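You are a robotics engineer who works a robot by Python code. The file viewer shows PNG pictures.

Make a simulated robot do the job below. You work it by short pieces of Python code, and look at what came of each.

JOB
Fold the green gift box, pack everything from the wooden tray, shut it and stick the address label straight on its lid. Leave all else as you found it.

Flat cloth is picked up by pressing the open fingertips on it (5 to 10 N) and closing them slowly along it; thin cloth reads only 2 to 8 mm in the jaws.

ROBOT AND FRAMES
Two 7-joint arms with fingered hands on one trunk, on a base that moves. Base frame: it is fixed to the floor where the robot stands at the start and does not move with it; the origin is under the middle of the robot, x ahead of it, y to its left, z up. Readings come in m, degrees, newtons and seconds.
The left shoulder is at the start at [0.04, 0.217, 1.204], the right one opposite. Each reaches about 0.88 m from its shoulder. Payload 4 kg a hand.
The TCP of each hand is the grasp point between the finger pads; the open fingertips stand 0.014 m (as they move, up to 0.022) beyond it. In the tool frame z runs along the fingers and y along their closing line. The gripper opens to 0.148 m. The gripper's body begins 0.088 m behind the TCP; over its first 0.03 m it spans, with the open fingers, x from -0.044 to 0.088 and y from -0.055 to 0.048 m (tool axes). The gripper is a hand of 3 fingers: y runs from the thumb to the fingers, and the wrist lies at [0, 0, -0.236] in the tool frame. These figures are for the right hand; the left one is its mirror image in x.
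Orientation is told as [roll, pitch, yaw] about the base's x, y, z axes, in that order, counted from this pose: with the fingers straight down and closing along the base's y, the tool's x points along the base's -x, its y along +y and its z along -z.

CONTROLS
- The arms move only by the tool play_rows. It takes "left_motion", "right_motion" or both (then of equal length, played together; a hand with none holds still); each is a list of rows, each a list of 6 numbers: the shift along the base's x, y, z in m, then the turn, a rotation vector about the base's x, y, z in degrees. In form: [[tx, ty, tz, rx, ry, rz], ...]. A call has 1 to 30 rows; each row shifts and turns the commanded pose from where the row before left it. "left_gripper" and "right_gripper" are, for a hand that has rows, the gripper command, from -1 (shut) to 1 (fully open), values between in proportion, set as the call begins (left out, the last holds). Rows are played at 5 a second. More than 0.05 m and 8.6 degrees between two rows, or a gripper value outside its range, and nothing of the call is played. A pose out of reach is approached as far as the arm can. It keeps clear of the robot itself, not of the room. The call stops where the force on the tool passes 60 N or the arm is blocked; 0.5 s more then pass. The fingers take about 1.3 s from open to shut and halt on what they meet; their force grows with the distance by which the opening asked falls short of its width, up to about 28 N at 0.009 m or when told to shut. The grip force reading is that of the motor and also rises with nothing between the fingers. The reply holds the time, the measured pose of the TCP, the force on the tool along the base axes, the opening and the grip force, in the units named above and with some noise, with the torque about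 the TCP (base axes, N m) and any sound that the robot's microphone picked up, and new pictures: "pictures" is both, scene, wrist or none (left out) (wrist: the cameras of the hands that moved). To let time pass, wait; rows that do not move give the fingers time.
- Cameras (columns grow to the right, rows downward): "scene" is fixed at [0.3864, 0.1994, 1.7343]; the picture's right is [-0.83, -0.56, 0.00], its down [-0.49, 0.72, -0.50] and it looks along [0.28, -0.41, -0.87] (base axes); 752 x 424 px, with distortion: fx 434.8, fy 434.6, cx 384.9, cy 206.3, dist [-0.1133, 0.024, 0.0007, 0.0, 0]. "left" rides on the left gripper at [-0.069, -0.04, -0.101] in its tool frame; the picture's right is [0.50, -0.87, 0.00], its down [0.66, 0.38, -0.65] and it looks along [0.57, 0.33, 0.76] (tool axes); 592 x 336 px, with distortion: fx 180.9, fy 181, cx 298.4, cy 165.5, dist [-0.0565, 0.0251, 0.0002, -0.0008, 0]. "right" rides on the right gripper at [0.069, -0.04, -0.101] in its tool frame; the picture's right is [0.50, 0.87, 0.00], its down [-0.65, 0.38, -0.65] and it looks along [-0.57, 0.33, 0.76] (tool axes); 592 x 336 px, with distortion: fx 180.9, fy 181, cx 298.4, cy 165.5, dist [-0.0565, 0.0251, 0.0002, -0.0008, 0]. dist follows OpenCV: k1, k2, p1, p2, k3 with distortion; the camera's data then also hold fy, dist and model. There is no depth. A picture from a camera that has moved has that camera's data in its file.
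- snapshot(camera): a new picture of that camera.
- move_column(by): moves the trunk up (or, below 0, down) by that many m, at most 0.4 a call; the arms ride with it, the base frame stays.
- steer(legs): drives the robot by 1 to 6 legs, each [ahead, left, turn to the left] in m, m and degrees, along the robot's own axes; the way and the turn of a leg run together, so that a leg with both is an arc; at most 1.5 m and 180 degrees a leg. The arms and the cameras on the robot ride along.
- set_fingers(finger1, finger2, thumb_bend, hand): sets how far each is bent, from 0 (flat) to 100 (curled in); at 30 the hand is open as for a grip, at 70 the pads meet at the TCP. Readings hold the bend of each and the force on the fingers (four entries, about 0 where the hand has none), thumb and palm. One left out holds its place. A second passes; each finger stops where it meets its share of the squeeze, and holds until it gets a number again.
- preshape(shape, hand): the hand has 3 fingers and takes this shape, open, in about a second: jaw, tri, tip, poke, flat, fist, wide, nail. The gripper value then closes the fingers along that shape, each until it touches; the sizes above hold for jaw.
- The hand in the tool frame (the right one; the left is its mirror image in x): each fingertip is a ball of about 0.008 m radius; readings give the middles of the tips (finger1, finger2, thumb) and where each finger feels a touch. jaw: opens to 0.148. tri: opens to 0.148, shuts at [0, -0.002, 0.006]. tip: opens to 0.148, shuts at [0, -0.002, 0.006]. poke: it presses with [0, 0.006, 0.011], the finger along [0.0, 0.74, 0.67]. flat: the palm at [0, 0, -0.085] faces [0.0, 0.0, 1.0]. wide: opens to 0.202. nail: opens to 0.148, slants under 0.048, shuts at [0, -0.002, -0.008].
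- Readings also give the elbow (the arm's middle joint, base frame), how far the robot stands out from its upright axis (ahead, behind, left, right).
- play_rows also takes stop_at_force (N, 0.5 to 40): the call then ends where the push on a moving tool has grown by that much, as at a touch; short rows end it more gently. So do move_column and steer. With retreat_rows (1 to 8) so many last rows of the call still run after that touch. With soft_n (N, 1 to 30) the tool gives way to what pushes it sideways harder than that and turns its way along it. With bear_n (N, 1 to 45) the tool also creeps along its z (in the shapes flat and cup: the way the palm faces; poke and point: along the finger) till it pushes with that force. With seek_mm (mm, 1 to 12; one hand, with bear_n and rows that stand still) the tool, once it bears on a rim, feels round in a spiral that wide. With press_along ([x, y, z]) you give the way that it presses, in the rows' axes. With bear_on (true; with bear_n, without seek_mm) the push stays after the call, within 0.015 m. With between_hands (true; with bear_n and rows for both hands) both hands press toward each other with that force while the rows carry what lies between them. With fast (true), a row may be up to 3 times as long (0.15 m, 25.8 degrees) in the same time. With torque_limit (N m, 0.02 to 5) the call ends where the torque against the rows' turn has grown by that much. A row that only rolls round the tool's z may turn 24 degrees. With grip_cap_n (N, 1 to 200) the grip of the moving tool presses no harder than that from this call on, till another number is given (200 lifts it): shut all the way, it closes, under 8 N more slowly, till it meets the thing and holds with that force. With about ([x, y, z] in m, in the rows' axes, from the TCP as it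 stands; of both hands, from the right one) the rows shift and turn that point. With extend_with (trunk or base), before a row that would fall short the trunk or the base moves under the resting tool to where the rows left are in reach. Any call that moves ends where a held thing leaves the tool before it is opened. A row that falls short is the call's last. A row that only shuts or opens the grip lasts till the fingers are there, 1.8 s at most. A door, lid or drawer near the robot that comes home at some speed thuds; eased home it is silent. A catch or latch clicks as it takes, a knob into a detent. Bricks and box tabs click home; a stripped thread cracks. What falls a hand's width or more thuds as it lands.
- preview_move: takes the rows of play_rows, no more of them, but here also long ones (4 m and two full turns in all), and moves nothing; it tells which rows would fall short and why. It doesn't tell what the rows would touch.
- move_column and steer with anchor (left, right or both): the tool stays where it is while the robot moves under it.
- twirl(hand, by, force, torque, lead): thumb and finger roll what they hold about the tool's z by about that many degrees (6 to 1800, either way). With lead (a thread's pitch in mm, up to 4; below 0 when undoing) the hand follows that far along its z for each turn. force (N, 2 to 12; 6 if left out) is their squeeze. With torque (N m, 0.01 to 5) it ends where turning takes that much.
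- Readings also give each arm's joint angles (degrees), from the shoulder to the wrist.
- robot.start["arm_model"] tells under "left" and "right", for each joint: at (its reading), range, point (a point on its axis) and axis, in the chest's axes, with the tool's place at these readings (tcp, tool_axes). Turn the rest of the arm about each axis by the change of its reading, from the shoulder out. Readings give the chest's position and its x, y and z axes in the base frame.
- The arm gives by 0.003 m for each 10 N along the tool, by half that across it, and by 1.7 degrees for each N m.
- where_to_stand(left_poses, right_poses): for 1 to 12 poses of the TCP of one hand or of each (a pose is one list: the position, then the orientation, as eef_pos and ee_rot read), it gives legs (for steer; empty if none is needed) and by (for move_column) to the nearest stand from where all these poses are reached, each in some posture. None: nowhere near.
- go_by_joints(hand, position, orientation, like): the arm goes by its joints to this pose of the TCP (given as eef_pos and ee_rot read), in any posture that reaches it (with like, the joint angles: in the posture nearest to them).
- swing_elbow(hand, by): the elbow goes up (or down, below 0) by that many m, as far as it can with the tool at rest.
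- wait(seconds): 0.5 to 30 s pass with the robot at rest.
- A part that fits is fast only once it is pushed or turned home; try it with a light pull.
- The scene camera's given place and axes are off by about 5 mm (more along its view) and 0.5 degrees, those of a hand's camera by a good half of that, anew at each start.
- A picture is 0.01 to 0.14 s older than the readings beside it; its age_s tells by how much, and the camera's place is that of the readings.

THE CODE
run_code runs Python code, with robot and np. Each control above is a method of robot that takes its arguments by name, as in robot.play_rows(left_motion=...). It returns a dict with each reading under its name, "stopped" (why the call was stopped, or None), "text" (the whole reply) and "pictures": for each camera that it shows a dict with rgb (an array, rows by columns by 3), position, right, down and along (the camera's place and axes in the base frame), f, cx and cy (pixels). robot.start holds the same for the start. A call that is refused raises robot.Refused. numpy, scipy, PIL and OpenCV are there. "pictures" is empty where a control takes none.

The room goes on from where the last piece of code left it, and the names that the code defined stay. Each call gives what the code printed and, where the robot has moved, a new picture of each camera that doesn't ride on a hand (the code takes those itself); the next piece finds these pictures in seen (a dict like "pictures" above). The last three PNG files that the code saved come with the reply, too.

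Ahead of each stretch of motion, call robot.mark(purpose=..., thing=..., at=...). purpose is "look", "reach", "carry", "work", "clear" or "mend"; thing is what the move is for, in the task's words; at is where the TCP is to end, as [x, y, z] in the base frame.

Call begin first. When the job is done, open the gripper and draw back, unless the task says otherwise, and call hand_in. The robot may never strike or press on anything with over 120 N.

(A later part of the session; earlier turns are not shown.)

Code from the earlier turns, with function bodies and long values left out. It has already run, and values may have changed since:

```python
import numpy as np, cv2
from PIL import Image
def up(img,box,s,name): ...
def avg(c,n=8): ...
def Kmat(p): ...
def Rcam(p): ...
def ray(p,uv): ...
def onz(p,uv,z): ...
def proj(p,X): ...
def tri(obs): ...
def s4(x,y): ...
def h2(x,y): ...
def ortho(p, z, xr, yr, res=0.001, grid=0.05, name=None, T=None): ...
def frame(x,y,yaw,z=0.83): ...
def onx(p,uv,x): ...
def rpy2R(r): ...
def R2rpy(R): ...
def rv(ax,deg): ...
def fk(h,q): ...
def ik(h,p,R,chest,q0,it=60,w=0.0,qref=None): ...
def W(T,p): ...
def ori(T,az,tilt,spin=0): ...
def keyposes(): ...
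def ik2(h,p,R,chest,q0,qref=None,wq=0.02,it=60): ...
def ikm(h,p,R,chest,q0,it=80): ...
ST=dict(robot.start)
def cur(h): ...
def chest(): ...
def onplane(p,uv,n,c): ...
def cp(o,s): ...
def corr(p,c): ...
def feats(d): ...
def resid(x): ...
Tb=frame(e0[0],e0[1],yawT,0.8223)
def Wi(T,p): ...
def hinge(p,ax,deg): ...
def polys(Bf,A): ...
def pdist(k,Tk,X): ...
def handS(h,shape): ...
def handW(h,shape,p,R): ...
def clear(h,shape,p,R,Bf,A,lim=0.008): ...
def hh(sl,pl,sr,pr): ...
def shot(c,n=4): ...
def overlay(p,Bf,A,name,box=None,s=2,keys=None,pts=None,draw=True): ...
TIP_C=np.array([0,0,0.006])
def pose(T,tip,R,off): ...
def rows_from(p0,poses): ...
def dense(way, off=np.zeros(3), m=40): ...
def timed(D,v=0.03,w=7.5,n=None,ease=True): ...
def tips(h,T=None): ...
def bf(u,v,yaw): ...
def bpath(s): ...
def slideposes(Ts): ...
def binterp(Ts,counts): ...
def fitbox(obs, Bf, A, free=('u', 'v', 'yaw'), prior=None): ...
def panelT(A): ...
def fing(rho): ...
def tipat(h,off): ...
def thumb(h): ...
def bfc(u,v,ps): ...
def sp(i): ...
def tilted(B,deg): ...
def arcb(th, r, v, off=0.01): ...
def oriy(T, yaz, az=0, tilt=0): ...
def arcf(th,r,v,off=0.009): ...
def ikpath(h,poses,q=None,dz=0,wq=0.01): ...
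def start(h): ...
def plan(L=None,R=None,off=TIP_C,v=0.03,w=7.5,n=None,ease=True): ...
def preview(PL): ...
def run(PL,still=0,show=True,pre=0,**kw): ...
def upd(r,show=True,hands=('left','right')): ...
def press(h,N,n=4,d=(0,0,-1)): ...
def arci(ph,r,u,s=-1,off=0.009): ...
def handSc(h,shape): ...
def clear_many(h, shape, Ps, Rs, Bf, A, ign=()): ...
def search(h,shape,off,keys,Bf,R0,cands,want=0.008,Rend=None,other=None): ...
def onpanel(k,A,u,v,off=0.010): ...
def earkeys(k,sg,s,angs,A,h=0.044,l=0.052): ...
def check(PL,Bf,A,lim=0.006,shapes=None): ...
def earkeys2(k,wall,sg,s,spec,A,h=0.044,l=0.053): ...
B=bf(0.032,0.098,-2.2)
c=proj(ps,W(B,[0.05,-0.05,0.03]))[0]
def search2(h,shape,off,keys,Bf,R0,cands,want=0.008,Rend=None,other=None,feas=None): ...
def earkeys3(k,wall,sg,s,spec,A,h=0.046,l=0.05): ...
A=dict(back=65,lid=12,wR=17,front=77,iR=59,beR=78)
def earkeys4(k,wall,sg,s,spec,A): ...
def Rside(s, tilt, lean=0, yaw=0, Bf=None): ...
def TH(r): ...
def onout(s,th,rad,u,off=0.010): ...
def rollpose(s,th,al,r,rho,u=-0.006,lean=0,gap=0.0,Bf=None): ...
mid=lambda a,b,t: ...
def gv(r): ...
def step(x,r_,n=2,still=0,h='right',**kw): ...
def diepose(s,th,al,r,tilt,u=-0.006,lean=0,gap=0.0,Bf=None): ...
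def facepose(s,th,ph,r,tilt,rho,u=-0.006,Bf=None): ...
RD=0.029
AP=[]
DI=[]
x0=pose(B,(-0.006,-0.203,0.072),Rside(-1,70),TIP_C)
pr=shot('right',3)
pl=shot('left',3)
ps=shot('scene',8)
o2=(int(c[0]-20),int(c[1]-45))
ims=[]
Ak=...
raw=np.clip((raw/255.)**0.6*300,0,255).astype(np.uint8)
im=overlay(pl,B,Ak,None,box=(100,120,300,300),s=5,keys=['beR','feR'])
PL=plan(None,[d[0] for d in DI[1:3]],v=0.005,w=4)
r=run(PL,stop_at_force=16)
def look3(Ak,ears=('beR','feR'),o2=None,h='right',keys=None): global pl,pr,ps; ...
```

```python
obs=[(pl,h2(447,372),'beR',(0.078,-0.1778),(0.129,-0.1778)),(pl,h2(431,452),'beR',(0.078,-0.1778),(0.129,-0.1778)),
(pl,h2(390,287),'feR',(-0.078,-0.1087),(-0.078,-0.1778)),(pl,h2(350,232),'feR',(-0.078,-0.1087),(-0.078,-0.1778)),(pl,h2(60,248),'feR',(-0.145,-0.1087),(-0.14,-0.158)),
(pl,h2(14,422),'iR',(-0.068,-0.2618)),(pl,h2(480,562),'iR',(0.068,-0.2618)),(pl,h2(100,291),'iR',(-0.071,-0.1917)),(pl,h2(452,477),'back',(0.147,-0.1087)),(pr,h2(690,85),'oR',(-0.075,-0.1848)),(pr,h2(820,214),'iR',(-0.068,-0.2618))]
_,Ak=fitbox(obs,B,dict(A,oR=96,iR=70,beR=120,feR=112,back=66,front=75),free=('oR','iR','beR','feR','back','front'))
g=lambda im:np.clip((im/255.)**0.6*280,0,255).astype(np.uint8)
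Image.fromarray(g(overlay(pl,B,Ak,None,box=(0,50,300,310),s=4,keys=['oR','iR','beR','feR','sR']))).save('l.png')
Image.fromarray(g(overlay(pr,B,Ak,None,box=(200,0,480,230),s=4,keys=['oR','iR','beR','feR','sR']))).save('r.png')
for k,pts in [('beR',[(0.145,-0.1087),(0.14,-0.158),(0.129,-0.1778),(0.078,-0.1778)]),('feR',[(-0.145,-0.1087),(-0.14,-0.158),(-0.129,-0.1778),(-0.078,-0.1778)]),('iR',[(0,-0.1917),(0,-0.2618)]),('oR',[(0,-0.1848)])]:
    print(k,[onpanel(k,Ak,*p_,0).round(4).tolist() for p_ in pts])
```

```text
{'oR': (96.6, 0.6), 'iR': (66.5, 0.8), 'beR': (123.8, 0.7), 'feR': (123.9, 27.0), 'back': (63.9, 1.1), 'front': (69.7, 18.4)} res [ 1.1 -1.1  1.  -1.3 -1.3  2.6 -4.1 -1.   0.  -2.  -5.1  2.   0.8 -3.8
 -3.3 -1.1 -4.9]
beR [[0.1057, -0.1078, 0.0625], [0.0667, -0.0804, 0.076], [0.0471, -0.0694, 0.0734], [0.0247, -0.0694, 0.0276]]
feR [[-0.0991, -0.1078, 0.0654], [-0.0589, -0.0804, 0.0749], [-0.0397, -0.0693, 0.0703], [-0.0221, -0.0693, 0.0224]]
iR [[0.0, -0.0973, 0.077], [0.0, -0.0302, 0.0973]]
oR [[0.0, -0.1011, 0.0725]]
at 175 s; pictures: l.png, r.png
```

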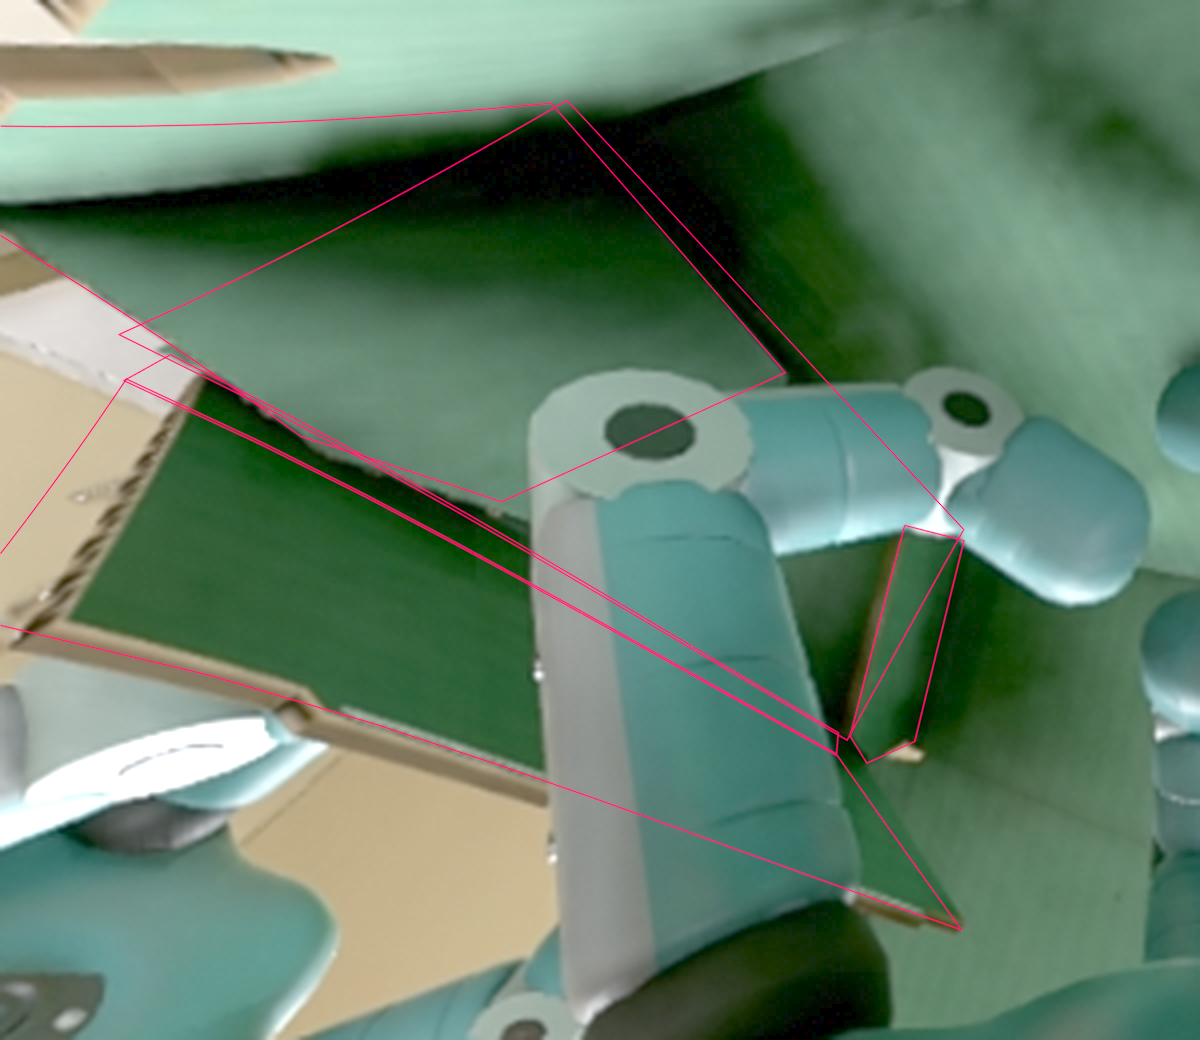

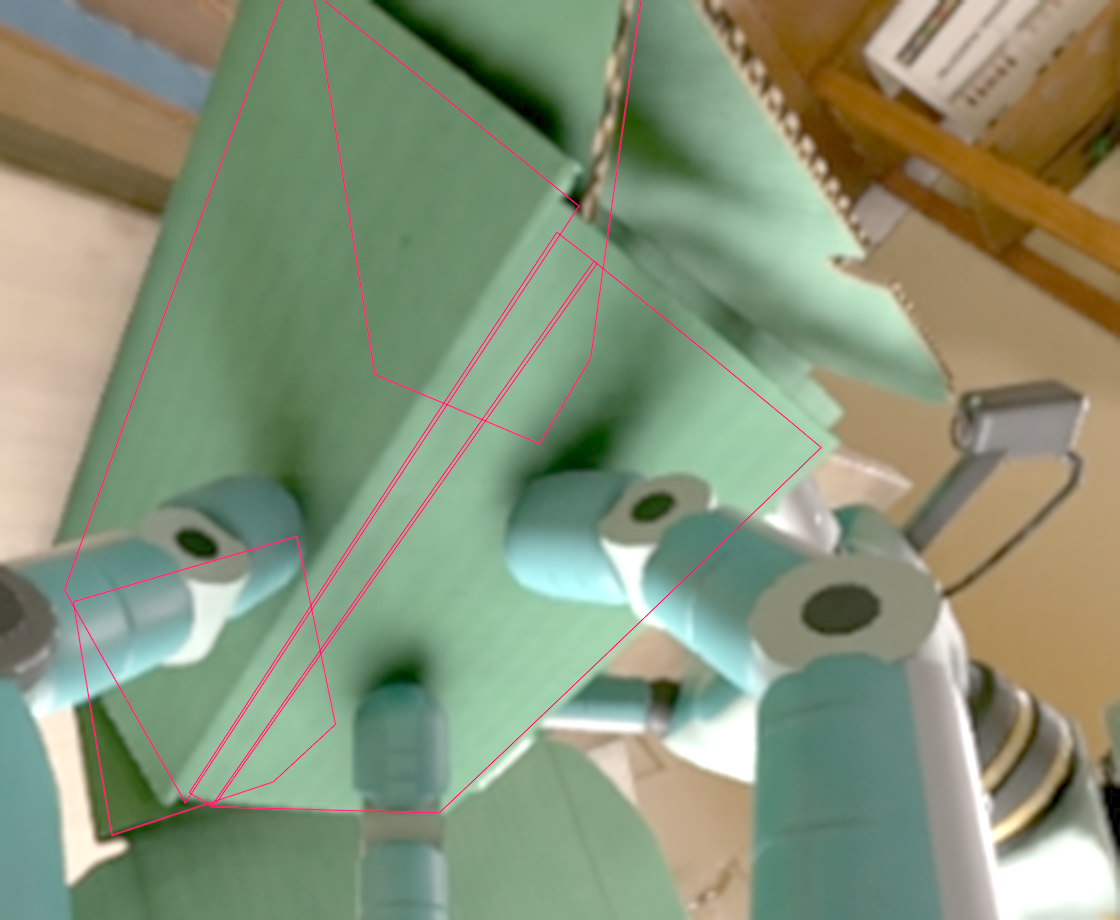

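```python
pr=shot('right',8); pl=shot('left',8)
Image.fromarray(g(overlay(pr,B,Ak,None,box=(300,0,420,110),s=9,draw=False))).save('r.png')
Image.fromarray(g(overlay(pl,B,Ak,None,box=(0,90,150,230),s=7,draw=False))).save('l.png')
Image.fromarray(g(overlay(pr,B,Ak,None,box=(205,160,305,240),s=10,draw=False))).save('r2.png')
print(ST['right_touch'],ST['right_ft_torque'],(B[:3,:3].T@np.array(ST['right_wrist_force'])).round(1))
```

```text
[[0.0267, 0.01, 0.0133], None, None] [0.15, 0.18, 0.14] [-2.3 -4.5  8.3]
at 175 s; pictures: r.png, l.png, r2.png
```

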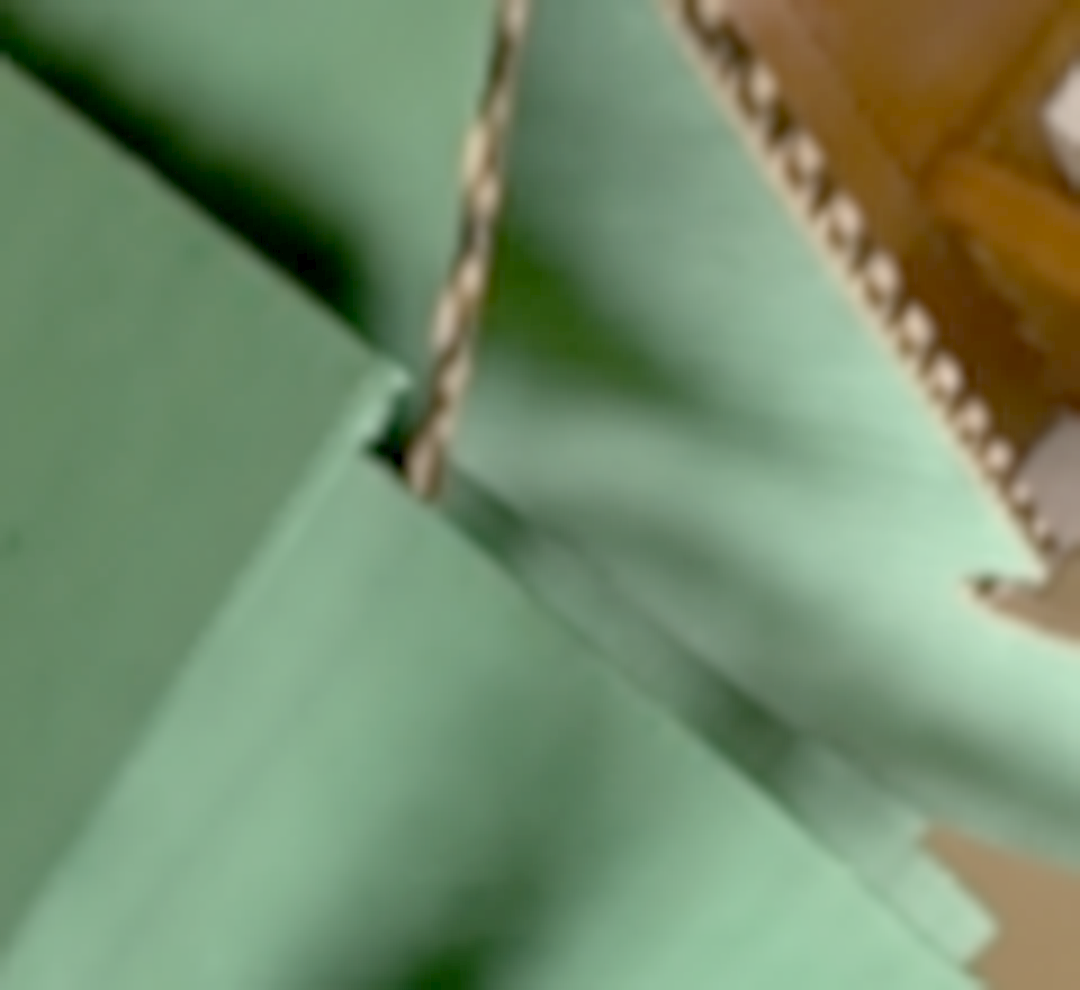

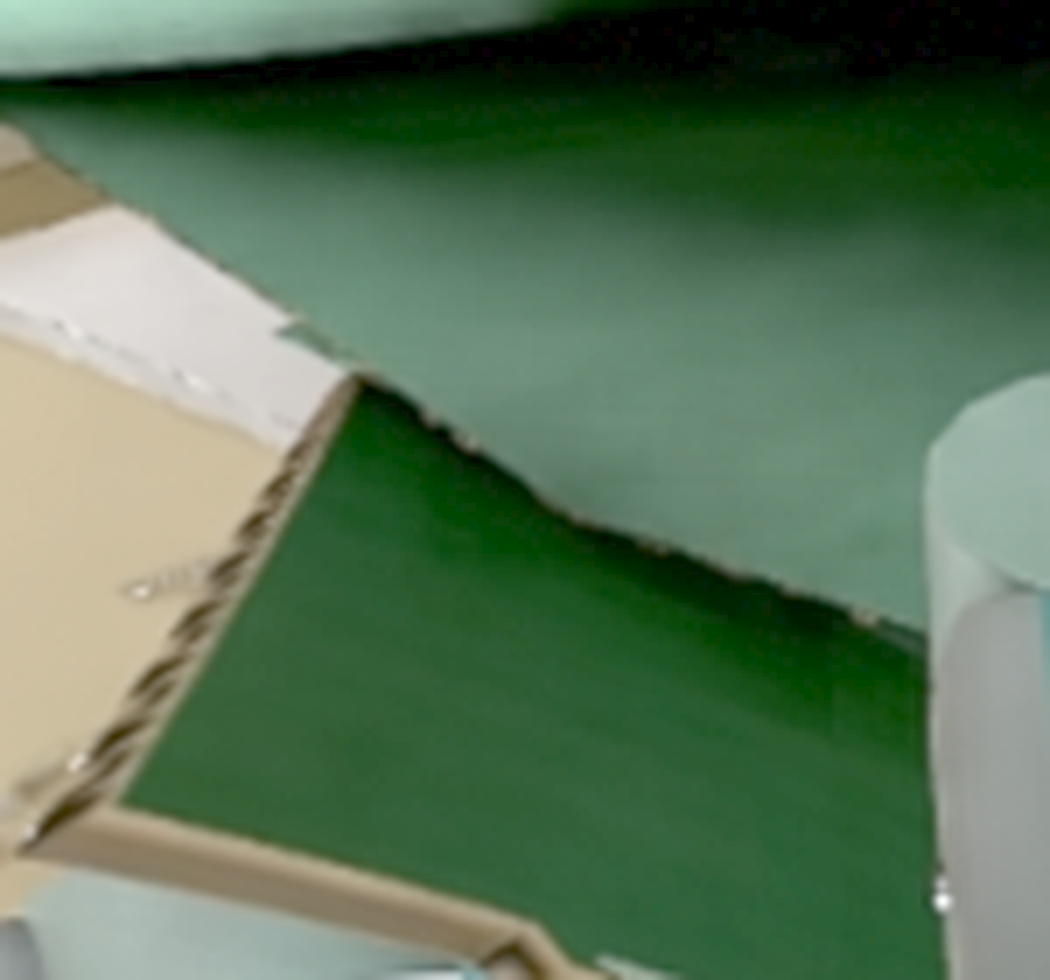

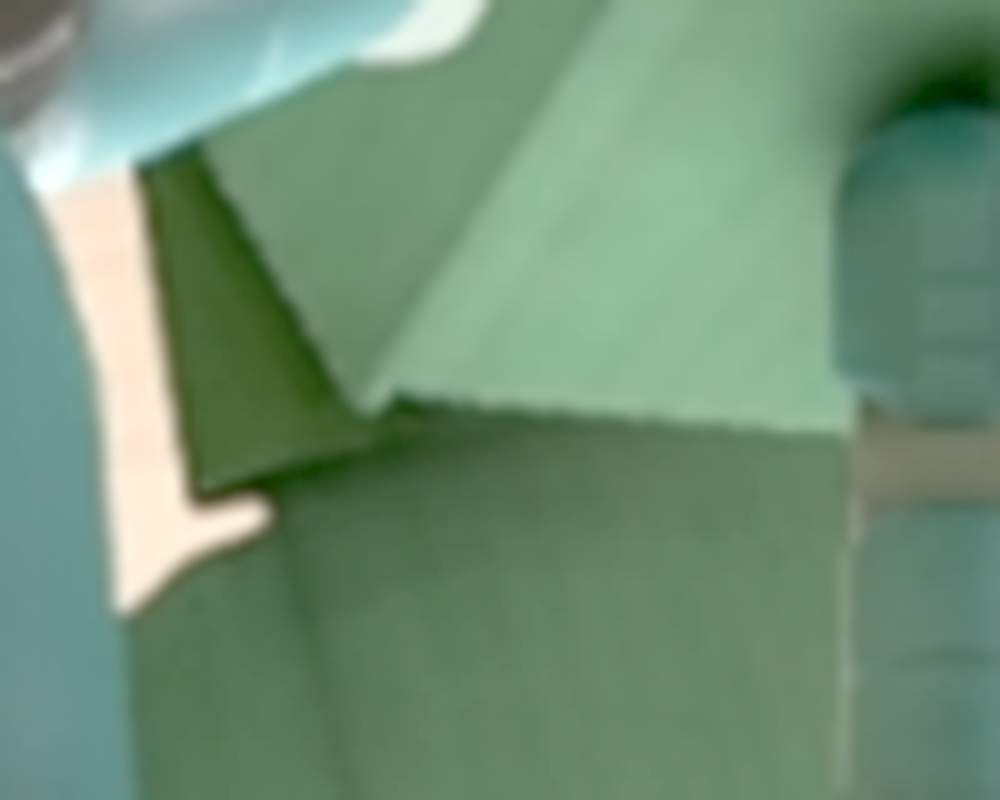

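```python
ps=shot('scene',8)
overlay(ps,B,A,'s.png',box=(270,235,390,345),s=8,draw=False)
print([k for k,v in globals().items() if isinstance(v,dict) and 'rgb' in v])
Ak=dict(A,front=70,feR=73)
def f2pose(u,v,z,tilt=66,yaw=25): return pose(B,(u,v,z),Rside(-1,tilt,0,yaw),np.array([-0.866*RD,0.5*RD,0.006]))
NU=[f2pose(-0.075,-0.20,0.075,70,12),f2pose(-0.112,-0.15,0.062),f2pose(-0.116,-0.09,0.056),f2pose(-0.0825,-0.088,0.058)]
back=[AP[4],AP[3],AP[2],pose(B,(-0.01,-0.192,0.074),Rside(-1,70),TIP_C)]
PL=plan(None,back+NU[:3],v=0.015,w=6)
for i,x in enumerate(PL['right']): print(i,Wi(B,x[0]).round(3),clear('right',RD,*x,B,Ak,0.006))
preview(PL); print(clear('right',RD,*NU[3],B,dict(Ak,front=91),0.01),hh('poke',cur('left'),RD,NU[3]))
print(ikpath('right',NU))
```

```text
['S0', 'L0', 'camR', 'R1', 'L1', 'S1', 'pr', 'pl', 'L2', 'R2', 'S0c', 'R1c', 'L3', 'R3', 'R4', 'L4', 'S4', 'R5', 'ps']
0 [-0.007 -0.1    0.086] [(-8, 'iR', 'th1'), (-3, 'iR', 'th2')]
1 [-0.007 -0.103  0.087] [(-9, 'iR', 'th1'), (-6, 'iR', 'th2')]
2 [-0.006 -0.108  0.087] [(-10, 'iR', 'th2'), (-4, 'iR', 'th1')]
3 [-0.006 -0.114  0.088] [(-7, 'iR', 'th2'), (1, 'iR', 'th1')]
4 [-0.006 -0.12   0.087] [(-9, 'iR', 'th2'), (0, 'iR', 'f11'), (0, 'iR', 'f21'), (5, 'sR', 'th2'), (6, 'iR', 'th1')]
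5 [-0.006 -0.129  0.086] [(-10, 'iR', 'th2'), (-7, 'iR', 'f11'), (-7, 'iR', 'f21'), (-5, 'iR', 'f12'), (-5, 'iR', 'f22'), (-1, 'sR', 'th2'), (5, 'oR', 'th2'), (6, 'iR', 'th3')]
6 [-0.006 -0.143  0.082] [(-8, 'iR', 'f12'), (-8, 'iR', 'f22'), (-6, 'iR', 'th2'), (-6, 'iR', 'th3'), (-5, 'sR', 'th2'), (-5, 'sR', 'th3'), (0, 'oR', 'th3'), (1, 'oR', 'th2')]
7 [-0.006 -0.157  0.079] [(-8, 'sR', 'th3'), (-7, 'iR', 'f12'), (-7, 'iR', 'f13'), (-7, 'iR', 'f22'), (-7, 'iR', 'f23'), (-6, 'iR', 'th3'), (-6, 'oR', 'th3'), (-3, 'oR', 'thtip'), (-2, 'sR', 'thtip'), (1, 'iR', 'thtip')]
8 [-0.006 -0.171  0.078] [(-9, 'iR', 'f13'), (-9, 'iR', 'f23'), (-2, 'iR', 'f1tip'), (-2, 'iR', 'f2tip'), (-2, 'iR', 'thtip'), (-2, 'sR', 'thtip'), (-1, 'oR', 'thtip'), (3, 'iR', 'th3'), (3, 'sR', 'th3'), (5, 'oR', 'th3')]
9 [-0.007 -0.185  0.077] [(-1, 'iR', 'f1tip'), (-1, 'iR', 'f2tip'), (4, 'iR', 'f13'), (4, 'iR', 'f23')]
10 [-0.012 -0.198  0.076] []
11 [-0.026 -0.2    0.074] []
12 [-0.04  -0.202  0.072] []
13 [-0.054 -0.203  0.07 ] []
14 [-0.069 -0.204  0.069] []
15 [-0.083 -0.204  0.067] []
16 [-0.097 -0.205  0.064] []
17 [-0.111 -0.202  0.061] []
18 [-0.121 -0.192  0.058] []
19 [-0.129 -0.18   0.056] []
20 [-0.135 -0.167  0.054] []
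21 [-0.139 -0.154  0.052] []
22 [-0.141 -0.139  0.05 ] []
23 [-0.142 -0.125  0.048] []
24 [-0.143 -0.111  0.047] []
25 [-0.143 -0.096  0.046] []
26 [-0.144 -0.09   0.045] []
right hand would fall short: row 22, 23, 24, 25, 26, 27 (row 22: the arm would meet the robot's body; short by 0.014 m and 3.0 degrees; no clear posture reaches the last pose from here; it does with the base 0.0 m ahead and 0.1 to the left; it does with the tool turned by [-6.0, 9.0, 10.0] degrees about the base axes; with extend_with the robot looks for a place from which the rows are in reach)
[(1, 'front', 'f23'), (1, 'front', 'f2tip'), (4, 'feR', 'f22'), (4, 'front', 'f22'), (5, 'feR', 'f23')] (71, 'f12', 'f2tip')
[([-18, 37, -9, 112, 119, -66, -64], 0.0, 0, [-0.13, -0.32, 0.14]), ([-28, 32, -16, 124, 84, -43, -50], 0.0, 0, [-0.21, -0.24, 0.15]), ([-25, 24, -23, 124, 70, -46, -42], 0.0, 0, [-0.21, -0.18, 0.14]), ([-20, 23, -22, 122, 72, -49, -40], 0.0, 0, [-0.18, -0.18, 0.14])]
at 175 s; pictures: scene, s.png
```

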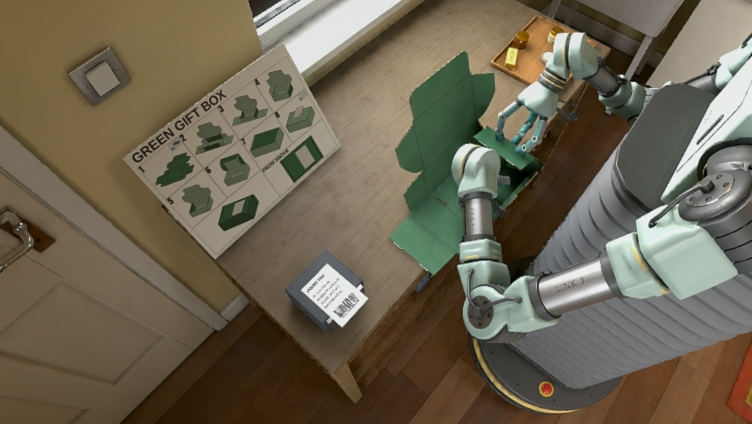

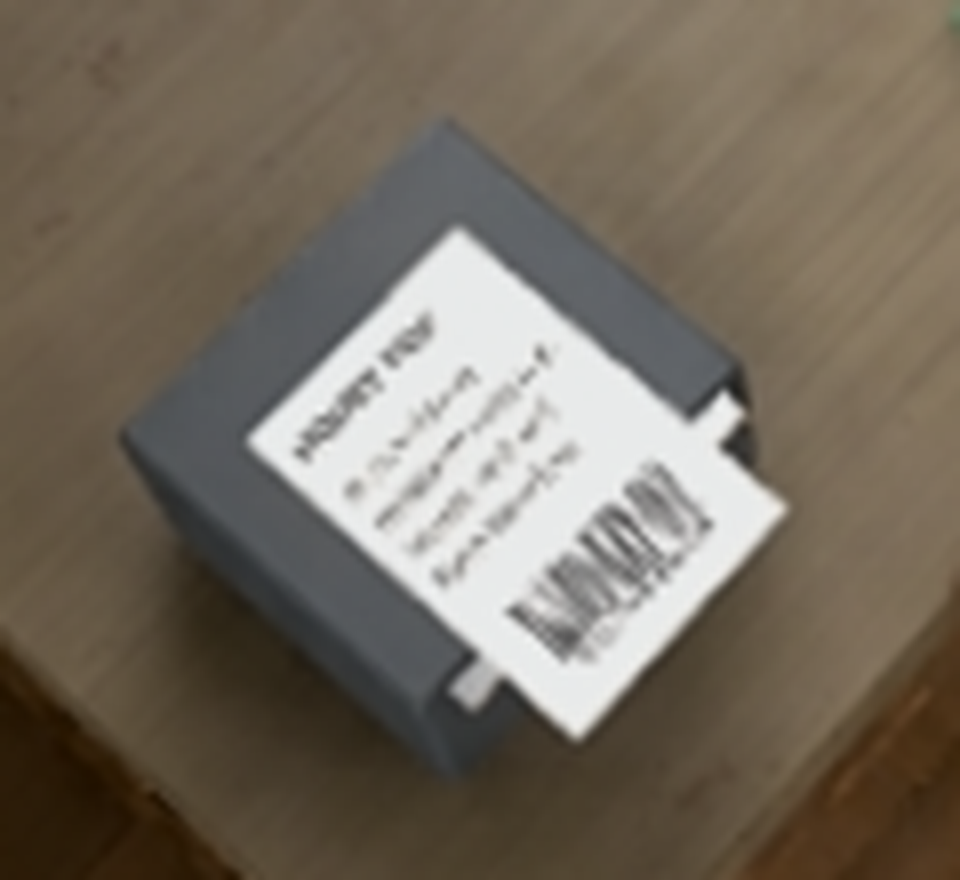

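```python
sd=cp((270,235),8)
for nm,px_ in [('FR',(445,118)),('FL',(122,435)),('NL',(415,700)),('NR',(742,365))]: print(nm,[Wi(Tb,onz(ps,sd(*px_),Tb[2,3]+z)).round(3).tolist() for z in (0.06,0.10)])
print('foot',Wi(Tb,onz(ps,sd(455,778),Tb[2,3]-0.002)).round(3))
def FD(h,i,r):
    d=[(0.866,0.5),(-0.866,0.5),(0,-1)][i]; return np.array([d[0]*r*(-1 if h=='left' else 1),d[1]*r,0.006])
A0=dict(A,back=62,front=77,feR=73,beR=74); A1=dict(A,back=89,front=77,feR=73,beR=74)
rng=np.random.default_rng(0); res=[]
Tb1=np.linalg.inv(B@panelT(A1)['beL'])
for it in range(1500):
    tilt=rng.uniform(42,66); az=rng.uniform(78,112); spin=rng.uniform(-50,50); rt=round(rng.uniform(0.03,0.07),2); r1=0.03
    R_=ori(B,az,tilt,spin); zf=rng.uniform(0.04,0.056); l=rng.uniform(0.015,0.045); rc=round(rng.uniform(0.025,0.05),3)
    p_=W(B,(0.0835,0.109+l,zf))-R_@FD('left',1,rc); tt=Wi(B,p_+R_@FD('left',2,rt))
    if abs(tt[2]-0.008)>0.006: continue
    p_=p_-B[:3,2]*(tt[2]-0.008); tt[2]=0.008
    if tt[1]>0.178 or abs(tt[0])>0.055: continue
    fl=[('oL','th',0.012),('table','th',0.012),('sL','th',0.012),('iL','th',0.012),('base','th',0.012)]
    c0=clear_many('left',[r1,0.082,rt],p_[None],R_[None],B,A0,fl)[0]
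    c1_=clear_many('left',[r1,rc,rt],p_[None],R_[None],B,A1,fl+[('beL','f2tip',1),('beL','f23',0.01),('beL','f22',0.004),('back','f2',0.008)])[0]
    res.append((round(min(c0,c1_)*1000,1),round(c0*1000),round(c1_*1000),round(tilt),round(az),round(spin),rt,rc,tt.round(3).tolist(),Wi(B,p_+R_@FD('left',1,rc)).round(3).tolist(),Wi(Tb,p_+R_@np.array([0,0,-0.236])).round(2).tolist()))
res.sort(reverse=True); print(len(res))
for x in res[:14]: print(x)
```

```text
FR [[0.177, 0.488, 0.06], [0.161, 0.497, 0.1]]
FL [[0.178, 0.606, 0.06], [0.162, 0.61, 0.1]]
NL [[0.073, 0.605, 0.06], [0.062, 0.609, 0.1]]
NR [[0.07, 0.488, 0.06], [0.059, 0.497, 0.1]]
foot [ 0.068  0.608 -0.002]
177
(np.float64(11.7), 12, 12, 61, 79, -29, 0.04, 0.029, [0.039, 0.174, 0.008], [0.083, 0.148, 0.039], [0.14, 0.45, 0.16])
(np.float64(11.4), 12, 11, 60, 81, -29, 0.05, 0.029, [0.035, 0.158, 0.008], [0.083, 0.128, 0.047], [0.13, 0.43, 0.17])
(np.float64(11.4), 12, 11, 56, 79, -31, 0.06, 0.03, [0.03, 0.168, 0.008], [0.083, 0.128, 0.05], [0.14, 0.42, 0.19])
(np.float64(11.3), 12, 11, 62, 82, -36, 0.06, 0.027, [0.024, 0.177, 0.008], [0.084, 0.147, 0.048], [0.13, 0.46, 0.16])
(np.float64(10.7), 11, 11, 59, 80, -23, 0.05, 0.027, [0.043, 0.161, 0.008], [0.083, 0.128, 0.05], [0.14, 0.43, 0.17])
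(np.float64(10.5), 12, 10, 61, 81, -21, 0.05, 0.036, [0.034, 0.173, 0.008], [0.084, 0.14, 0.054], [0.13, 0.45, 0.17])
(np.float64(10.2), 12, 10, 59, 86, -36, 0.06, 0.028, [0.023, 0.165, 0.008], [0.083, 0.137, 0.047], [0.12, 0.44, 0.17])
(np.float64(10.2), 12, 10, 56, 92, -23, 0.06, 0.028, [0.031, 0.173, 0.008], [0.083, 0.142, 0.057], [0.09, 0.44, 0.19])
(np.float64(10.1), 12, 10, 57, 87, -11, 0.04, 0.028, [0.05, 0.178, 0.008], [0.084, 0.15, 0.048], [0.11, 0.45, 0.17])
(np.float64(9.8), 12, 10, 58, 84, -31, 0.05, 0.033, [0.027, 0.164, 0.008], [0.084, 0.136, 0.044], [0.12, 0.44, 0.17])
(np.float64(9.3), 11, 9, 59, 86, -41, 0.06, 0.032, [0.014, 0.155, 0.008], [0.083, 0.13, 0.042], [0.11, 0.43, 0.17])
(np.float64(9.3), 11, 9, 56, 85, -25, 0.05, 0.033, [0.033, 0.161, 0.008], [0.083, 0.129, 0.048], [0.11, 0.43, 0.18])
(np.float64(9.2), 12, 9, 56, 88, -31, 0.05, 0.029, [0.03, 0.158, 0.008], [0.083, 0.132, 0.043], [0.11, 0.43, 0.18])
(np.float64(9.1), 11, 9, 52, 86, -31, 0.05, 0.032, [0.027, 0.16, 0.008], [0.083, 0.13, 0.041], [0.11, 0.42, 0.19])
at 175 s; pictures: none, as the robot has not moved
```

```python
Ak=dict(A,front=70,feR=73)
def f2pose(u,v,z,tilt,lean,yaw): return pose(B,(u,v,z),Rside(-1,tilt,lean,yaw),FD('right',1,RD))
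for tilt,lean,yaw in [(48,8,4),(40,10,0),(55,5,8)]:
    NU=[f2pose(-0.075,-0.197,0.078,62,2,3),f2pose(-0.109,-0.15,0.066,tilt,lean,yaw),f2pose(-0.112,-0.098,0.057,tilt,lean,yaw),f2pose(-0.0825,-0.095,0.059,tilt,lean,yaw)]
    PL=plan(None,back+NU,v=0.018,w=7)
    print(tilt,lean,yaw,[(i,clear('right',RD,*x,B,Ak,0.004)[:2]) for i,x in enumerate(PL['right']) if i>8 and clear('right',RD,*x,B,Ak,0.004)])
    preview(PL); print(clear('right',RD,*NU[3],B,dict(Ak,front=91),0.008),hh('poke',cur('left'),RD,NU[3]))
```

```text
48 8 4 [(20, [(-1, 'front', 'f23'), (0, 'feR', 'f23')]), (21, [(-4, 'feR', 'f23'), (-4, 'front', 'f2tip')]), (22, [(-2, 'feR', 'f23'), (-1, 'feR', 'f22')])]
every row is in reach
[(0, 'feR', 'f23'), (0, 'front', 'f23'), (1, 'front', 'f22'), (1, 'front', 'f2tip'), (3, 'feR', 'f22'), (8, 'feR', 'f2tip')] (77, 'f12', 'f2tip')
40 10 0 [(20, [(-1, 'front', 'f23'), (1, 'feR', 'f23')]), (21, [(-4, 'front', 'f2tip'), (-3, 'front', 'f23')]), (22, [(0, 'feR', 'f23'), (2, 'feR', 'f22')])]
every row is in reach
[(0, 'front', 'f23'), (1, 'feR', 'f23'), (1, 'front', 'f2tip'), (2, 'front', 'f22'), (4, 'feR', 'f22'), (8, 'feR', 'f2tip')] (77, 'f12', 'f2tip')
55 5 8 [(20, [(0, 'feR', 'f23'), (0, 'front', 'f23')]), (21, [(-6, 'feR', 'f23'), (-4, 'front', 'f2tip')]), (22, [(-5, 'feR', 'f23'), (-4, 'feR', 'f22')])]
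every row is in reach
[(0, 'feR', 'f23'), (0, 'front', 'f23'), (1, 'front', 'f22'), (1, 'front', 'f2tip'), (2, 'feR', 'f22'), (8, 'feR', 'f2tip')] (77, 'f12', 'f2tip')
at 175 s; pictures: scene
```

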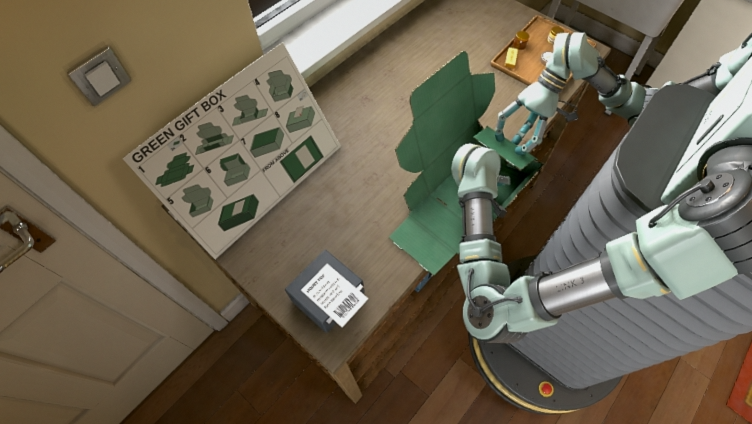

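```python
PL=plan(None,[pose(B,(-0.006,-0.112,0.091),Rside(-1,48),TIP_C)]+back,v=0.014,w=7)
robot.mark(purpose='mend',thing='right side wall of the green gift box',at=back[-1][0].tolist())
r=run(PL)
look3(Ak,keys=['oR','iR','feR','front'])
```

```text
t 178.0 stopped: None
  left tbl [0.0319 0.113  0.0103] F [-3.2, 1.7, 22.7] gap 0.0001 ff [0.1, 0.0, 0.0, 0.0, 22.1, 0.0] q [ 25  30 -48 108  80 -93  -2]
  right tbl [ 0.0148 -0.0968  0.0745] F [0.1, -0.4, -0.8] gap 0.0422 ff [0.0, 0.0, 0.0, 0.0, 0.0, 0.0] q [   5   18    4   94  126 -115  -43]
  > left_touch: [-, -, [-0.0001, -0.0027, 0.0119]]
   err right [ 0.4  2.3 -1.6] [0.  0.1 0.1]
crop (418, 90)
at 178 s; pictures: scene, s.png, r.png, l.png
```

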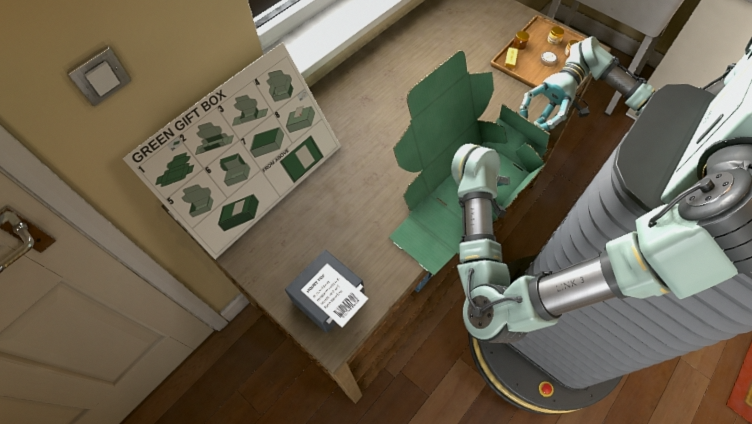

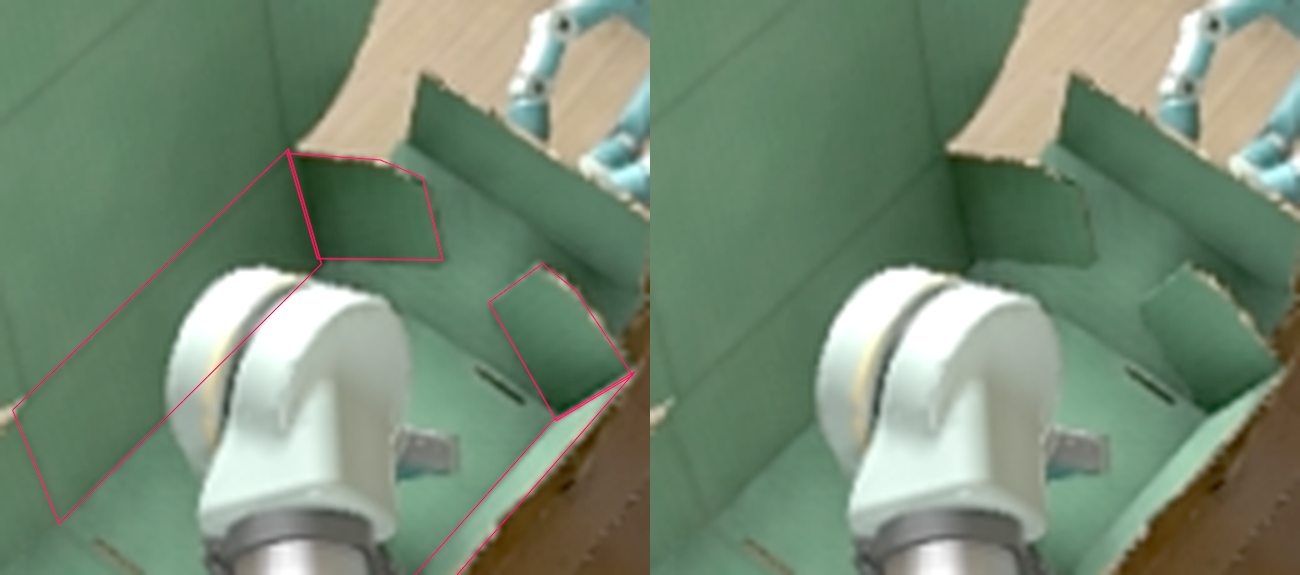

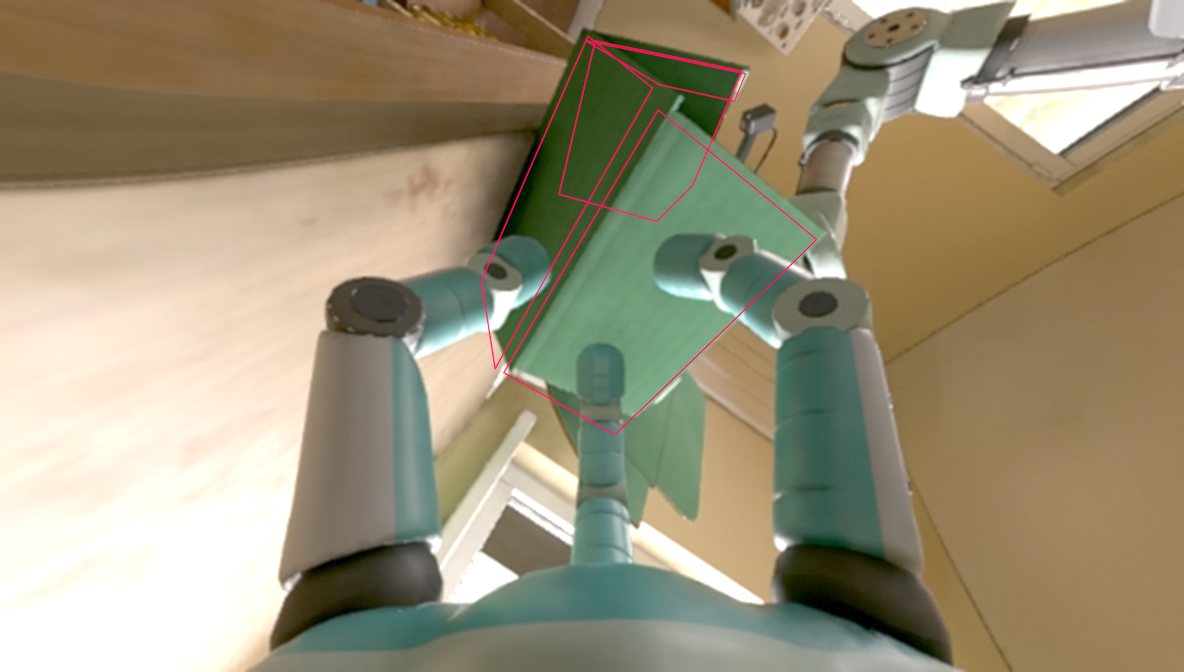

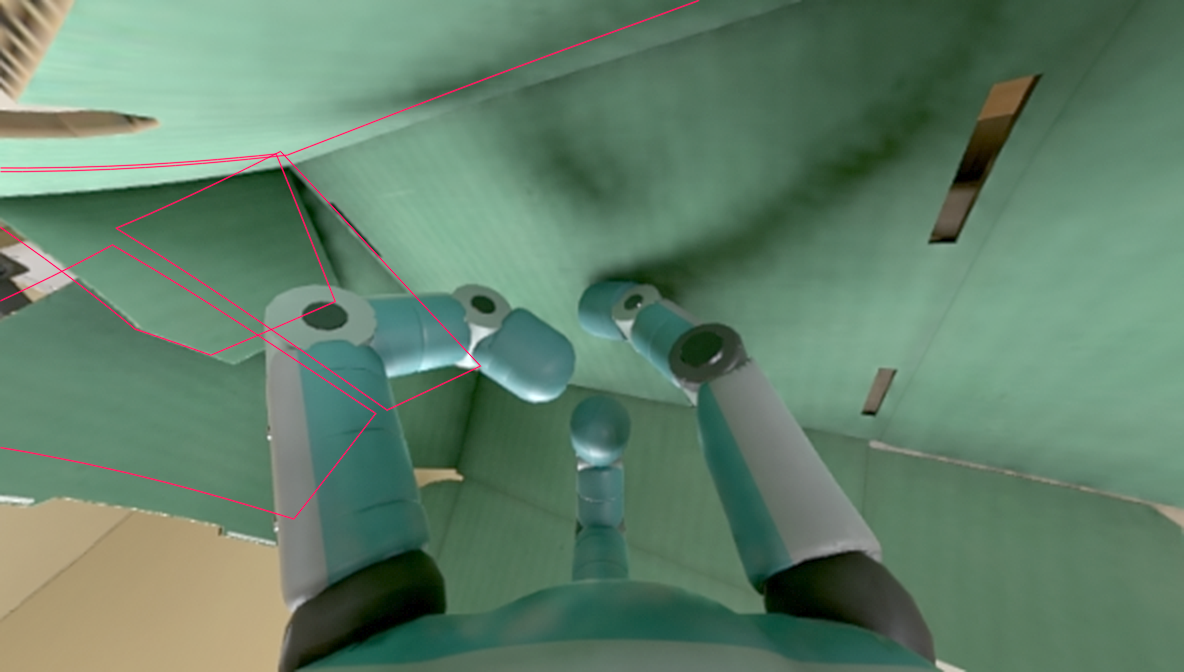

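```python
A.update(oR=49,iR=57,front=71,back=63,feR=75,beR=75)
NU=[f2pose(-0.075,-0.192,0.078,62,3,3),f2pose(-0.109,-0.15,0.066,52,12,6),f2pose(-0.111,-0.092,0.057,52,12,6),f2pose(-0.0815,-0.089,0.059,52,12,6)]
PL=plan(None,NU[:3],v=0.02,w=7)
bad=[(i,clear('right',RD,*x,B,A,0.003)[:2]) for i,x in enumerate(PL['right']) if clear('right',RD,*x,B,A,0.003)]
PLa=plan(None,NU,v=0.02,w=7); tx=robot.preview_move(right_motion=rows_from(start('right'),PLa['right']))['text']; print(bad,'every row is in reach' in tx)
if not bad and 'every row is in reach' in tx:
    robot.mark(purpose='mend',thing='front wall of the green gift box',at=NU[-1][0].tolist())
    r=run(PL,show=False)
    r=run(plan(None,[NU[3]],v=0.006),stop_at_force=8,still=12)
    look3(dict(A,front=91,feR=86),keys=['oR','iR','feR','front'])
```

```text
[] False
at 178 s; pictures: scene
```

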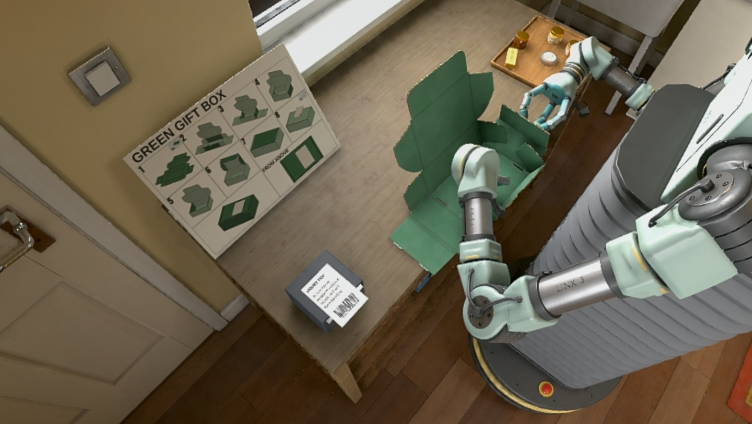

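```python
print(tx[:300])
def reach(PL):
    rows={h+'_motion':rows_from(start(h),x)[:30] for h,x in PL.items()}
    t=robot.preview_move(**rows)['text']; ok='fall short' not in t
    if not ok: print(t[:500])
    return ok
NU=[f2pose(-0.075,-0.192,0.078,62,2,3),f2pose(-0.109,-0.15,0.066,50,7,4),f2pose(-0.111,-0.096,0.057,50,7,4),f2pose(-0.0825,-0.094,0.059,50,7,4)]
PL=plan(None,NU[:3],v=0.02,w=7)
bad=[(i,clear('right',RD,*x,B,A,0.003)[:2]) for i,x in enumerate(PL['right']) if clear('right',RD,*x,B,A,0.003)]
print(bad)
if not bad and reach(plan(None,NU,v=0.02,w=7)):
    robot.mark(purpose='mend',thing='front wall of the green gift box',at=NU[-1][0].tolist())
    r=run(PL,show=False)
    r=run(plan(None,[NU[3]],v=0.006),stop_at_force=8,still=12)
    look3(dict(A,front=91,feR=86),keys=['oR','iR','feR','front'])
```

```text
right hand would fall short: row 10, 11 (row 10: the arm would meet the robot's body; short by 0.016 m and 0.0 degrees; another posture of the arm reaches the last pose; with extend_with the robot looks for a place from which the rows are in reach)
right fingertips at the last pose, as now bent (bas
[]
t 183.9 stopped: stopped in row 12 (right hand): the force on the tool changed by as much as was asked; the commanded pose now lies on the row's line, as far along as the tool got
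  left tbl [0.0362 0.1105 0.0161] F [2.3, -4.4, 10.9] gap 0.0001 ff [0.0, 0.0, 0.0, 0.1, 12.1, 0.0] q [ 26  30 -48 108  80 -93  -1]
  right tbl [-0.0805 -0.0046  0.0489] F [-3.3, 0.1, 0.1] gap 0.0427 ff [0.0, 3.5, 0.1, 0.0, 0.0, 0.0] q [ -14    1    0  127   88 -116  -34]
  > left_mean force: [-0.03, 0.39, 21.33]
  > left_touch: [-, -, [-0.0036, -0.0055, 0.0173]]
  > right_mean force: [-7.19, -0.24, 2.81]
  > right_touch: [-, [-0.047, 0.017, -0.0022], -]
  > stopped in row 12 (right hand): the force on the tool changed by as much as was asked; the commanded pose now lies on the row's line, as far along as the tool got
   err right [-1.1 -0.6  0.1] [ 0.  -0.3 -0. ]
crop (418, 90)
at 184 s; pictures: scene, s.png, r.png, l.png
```

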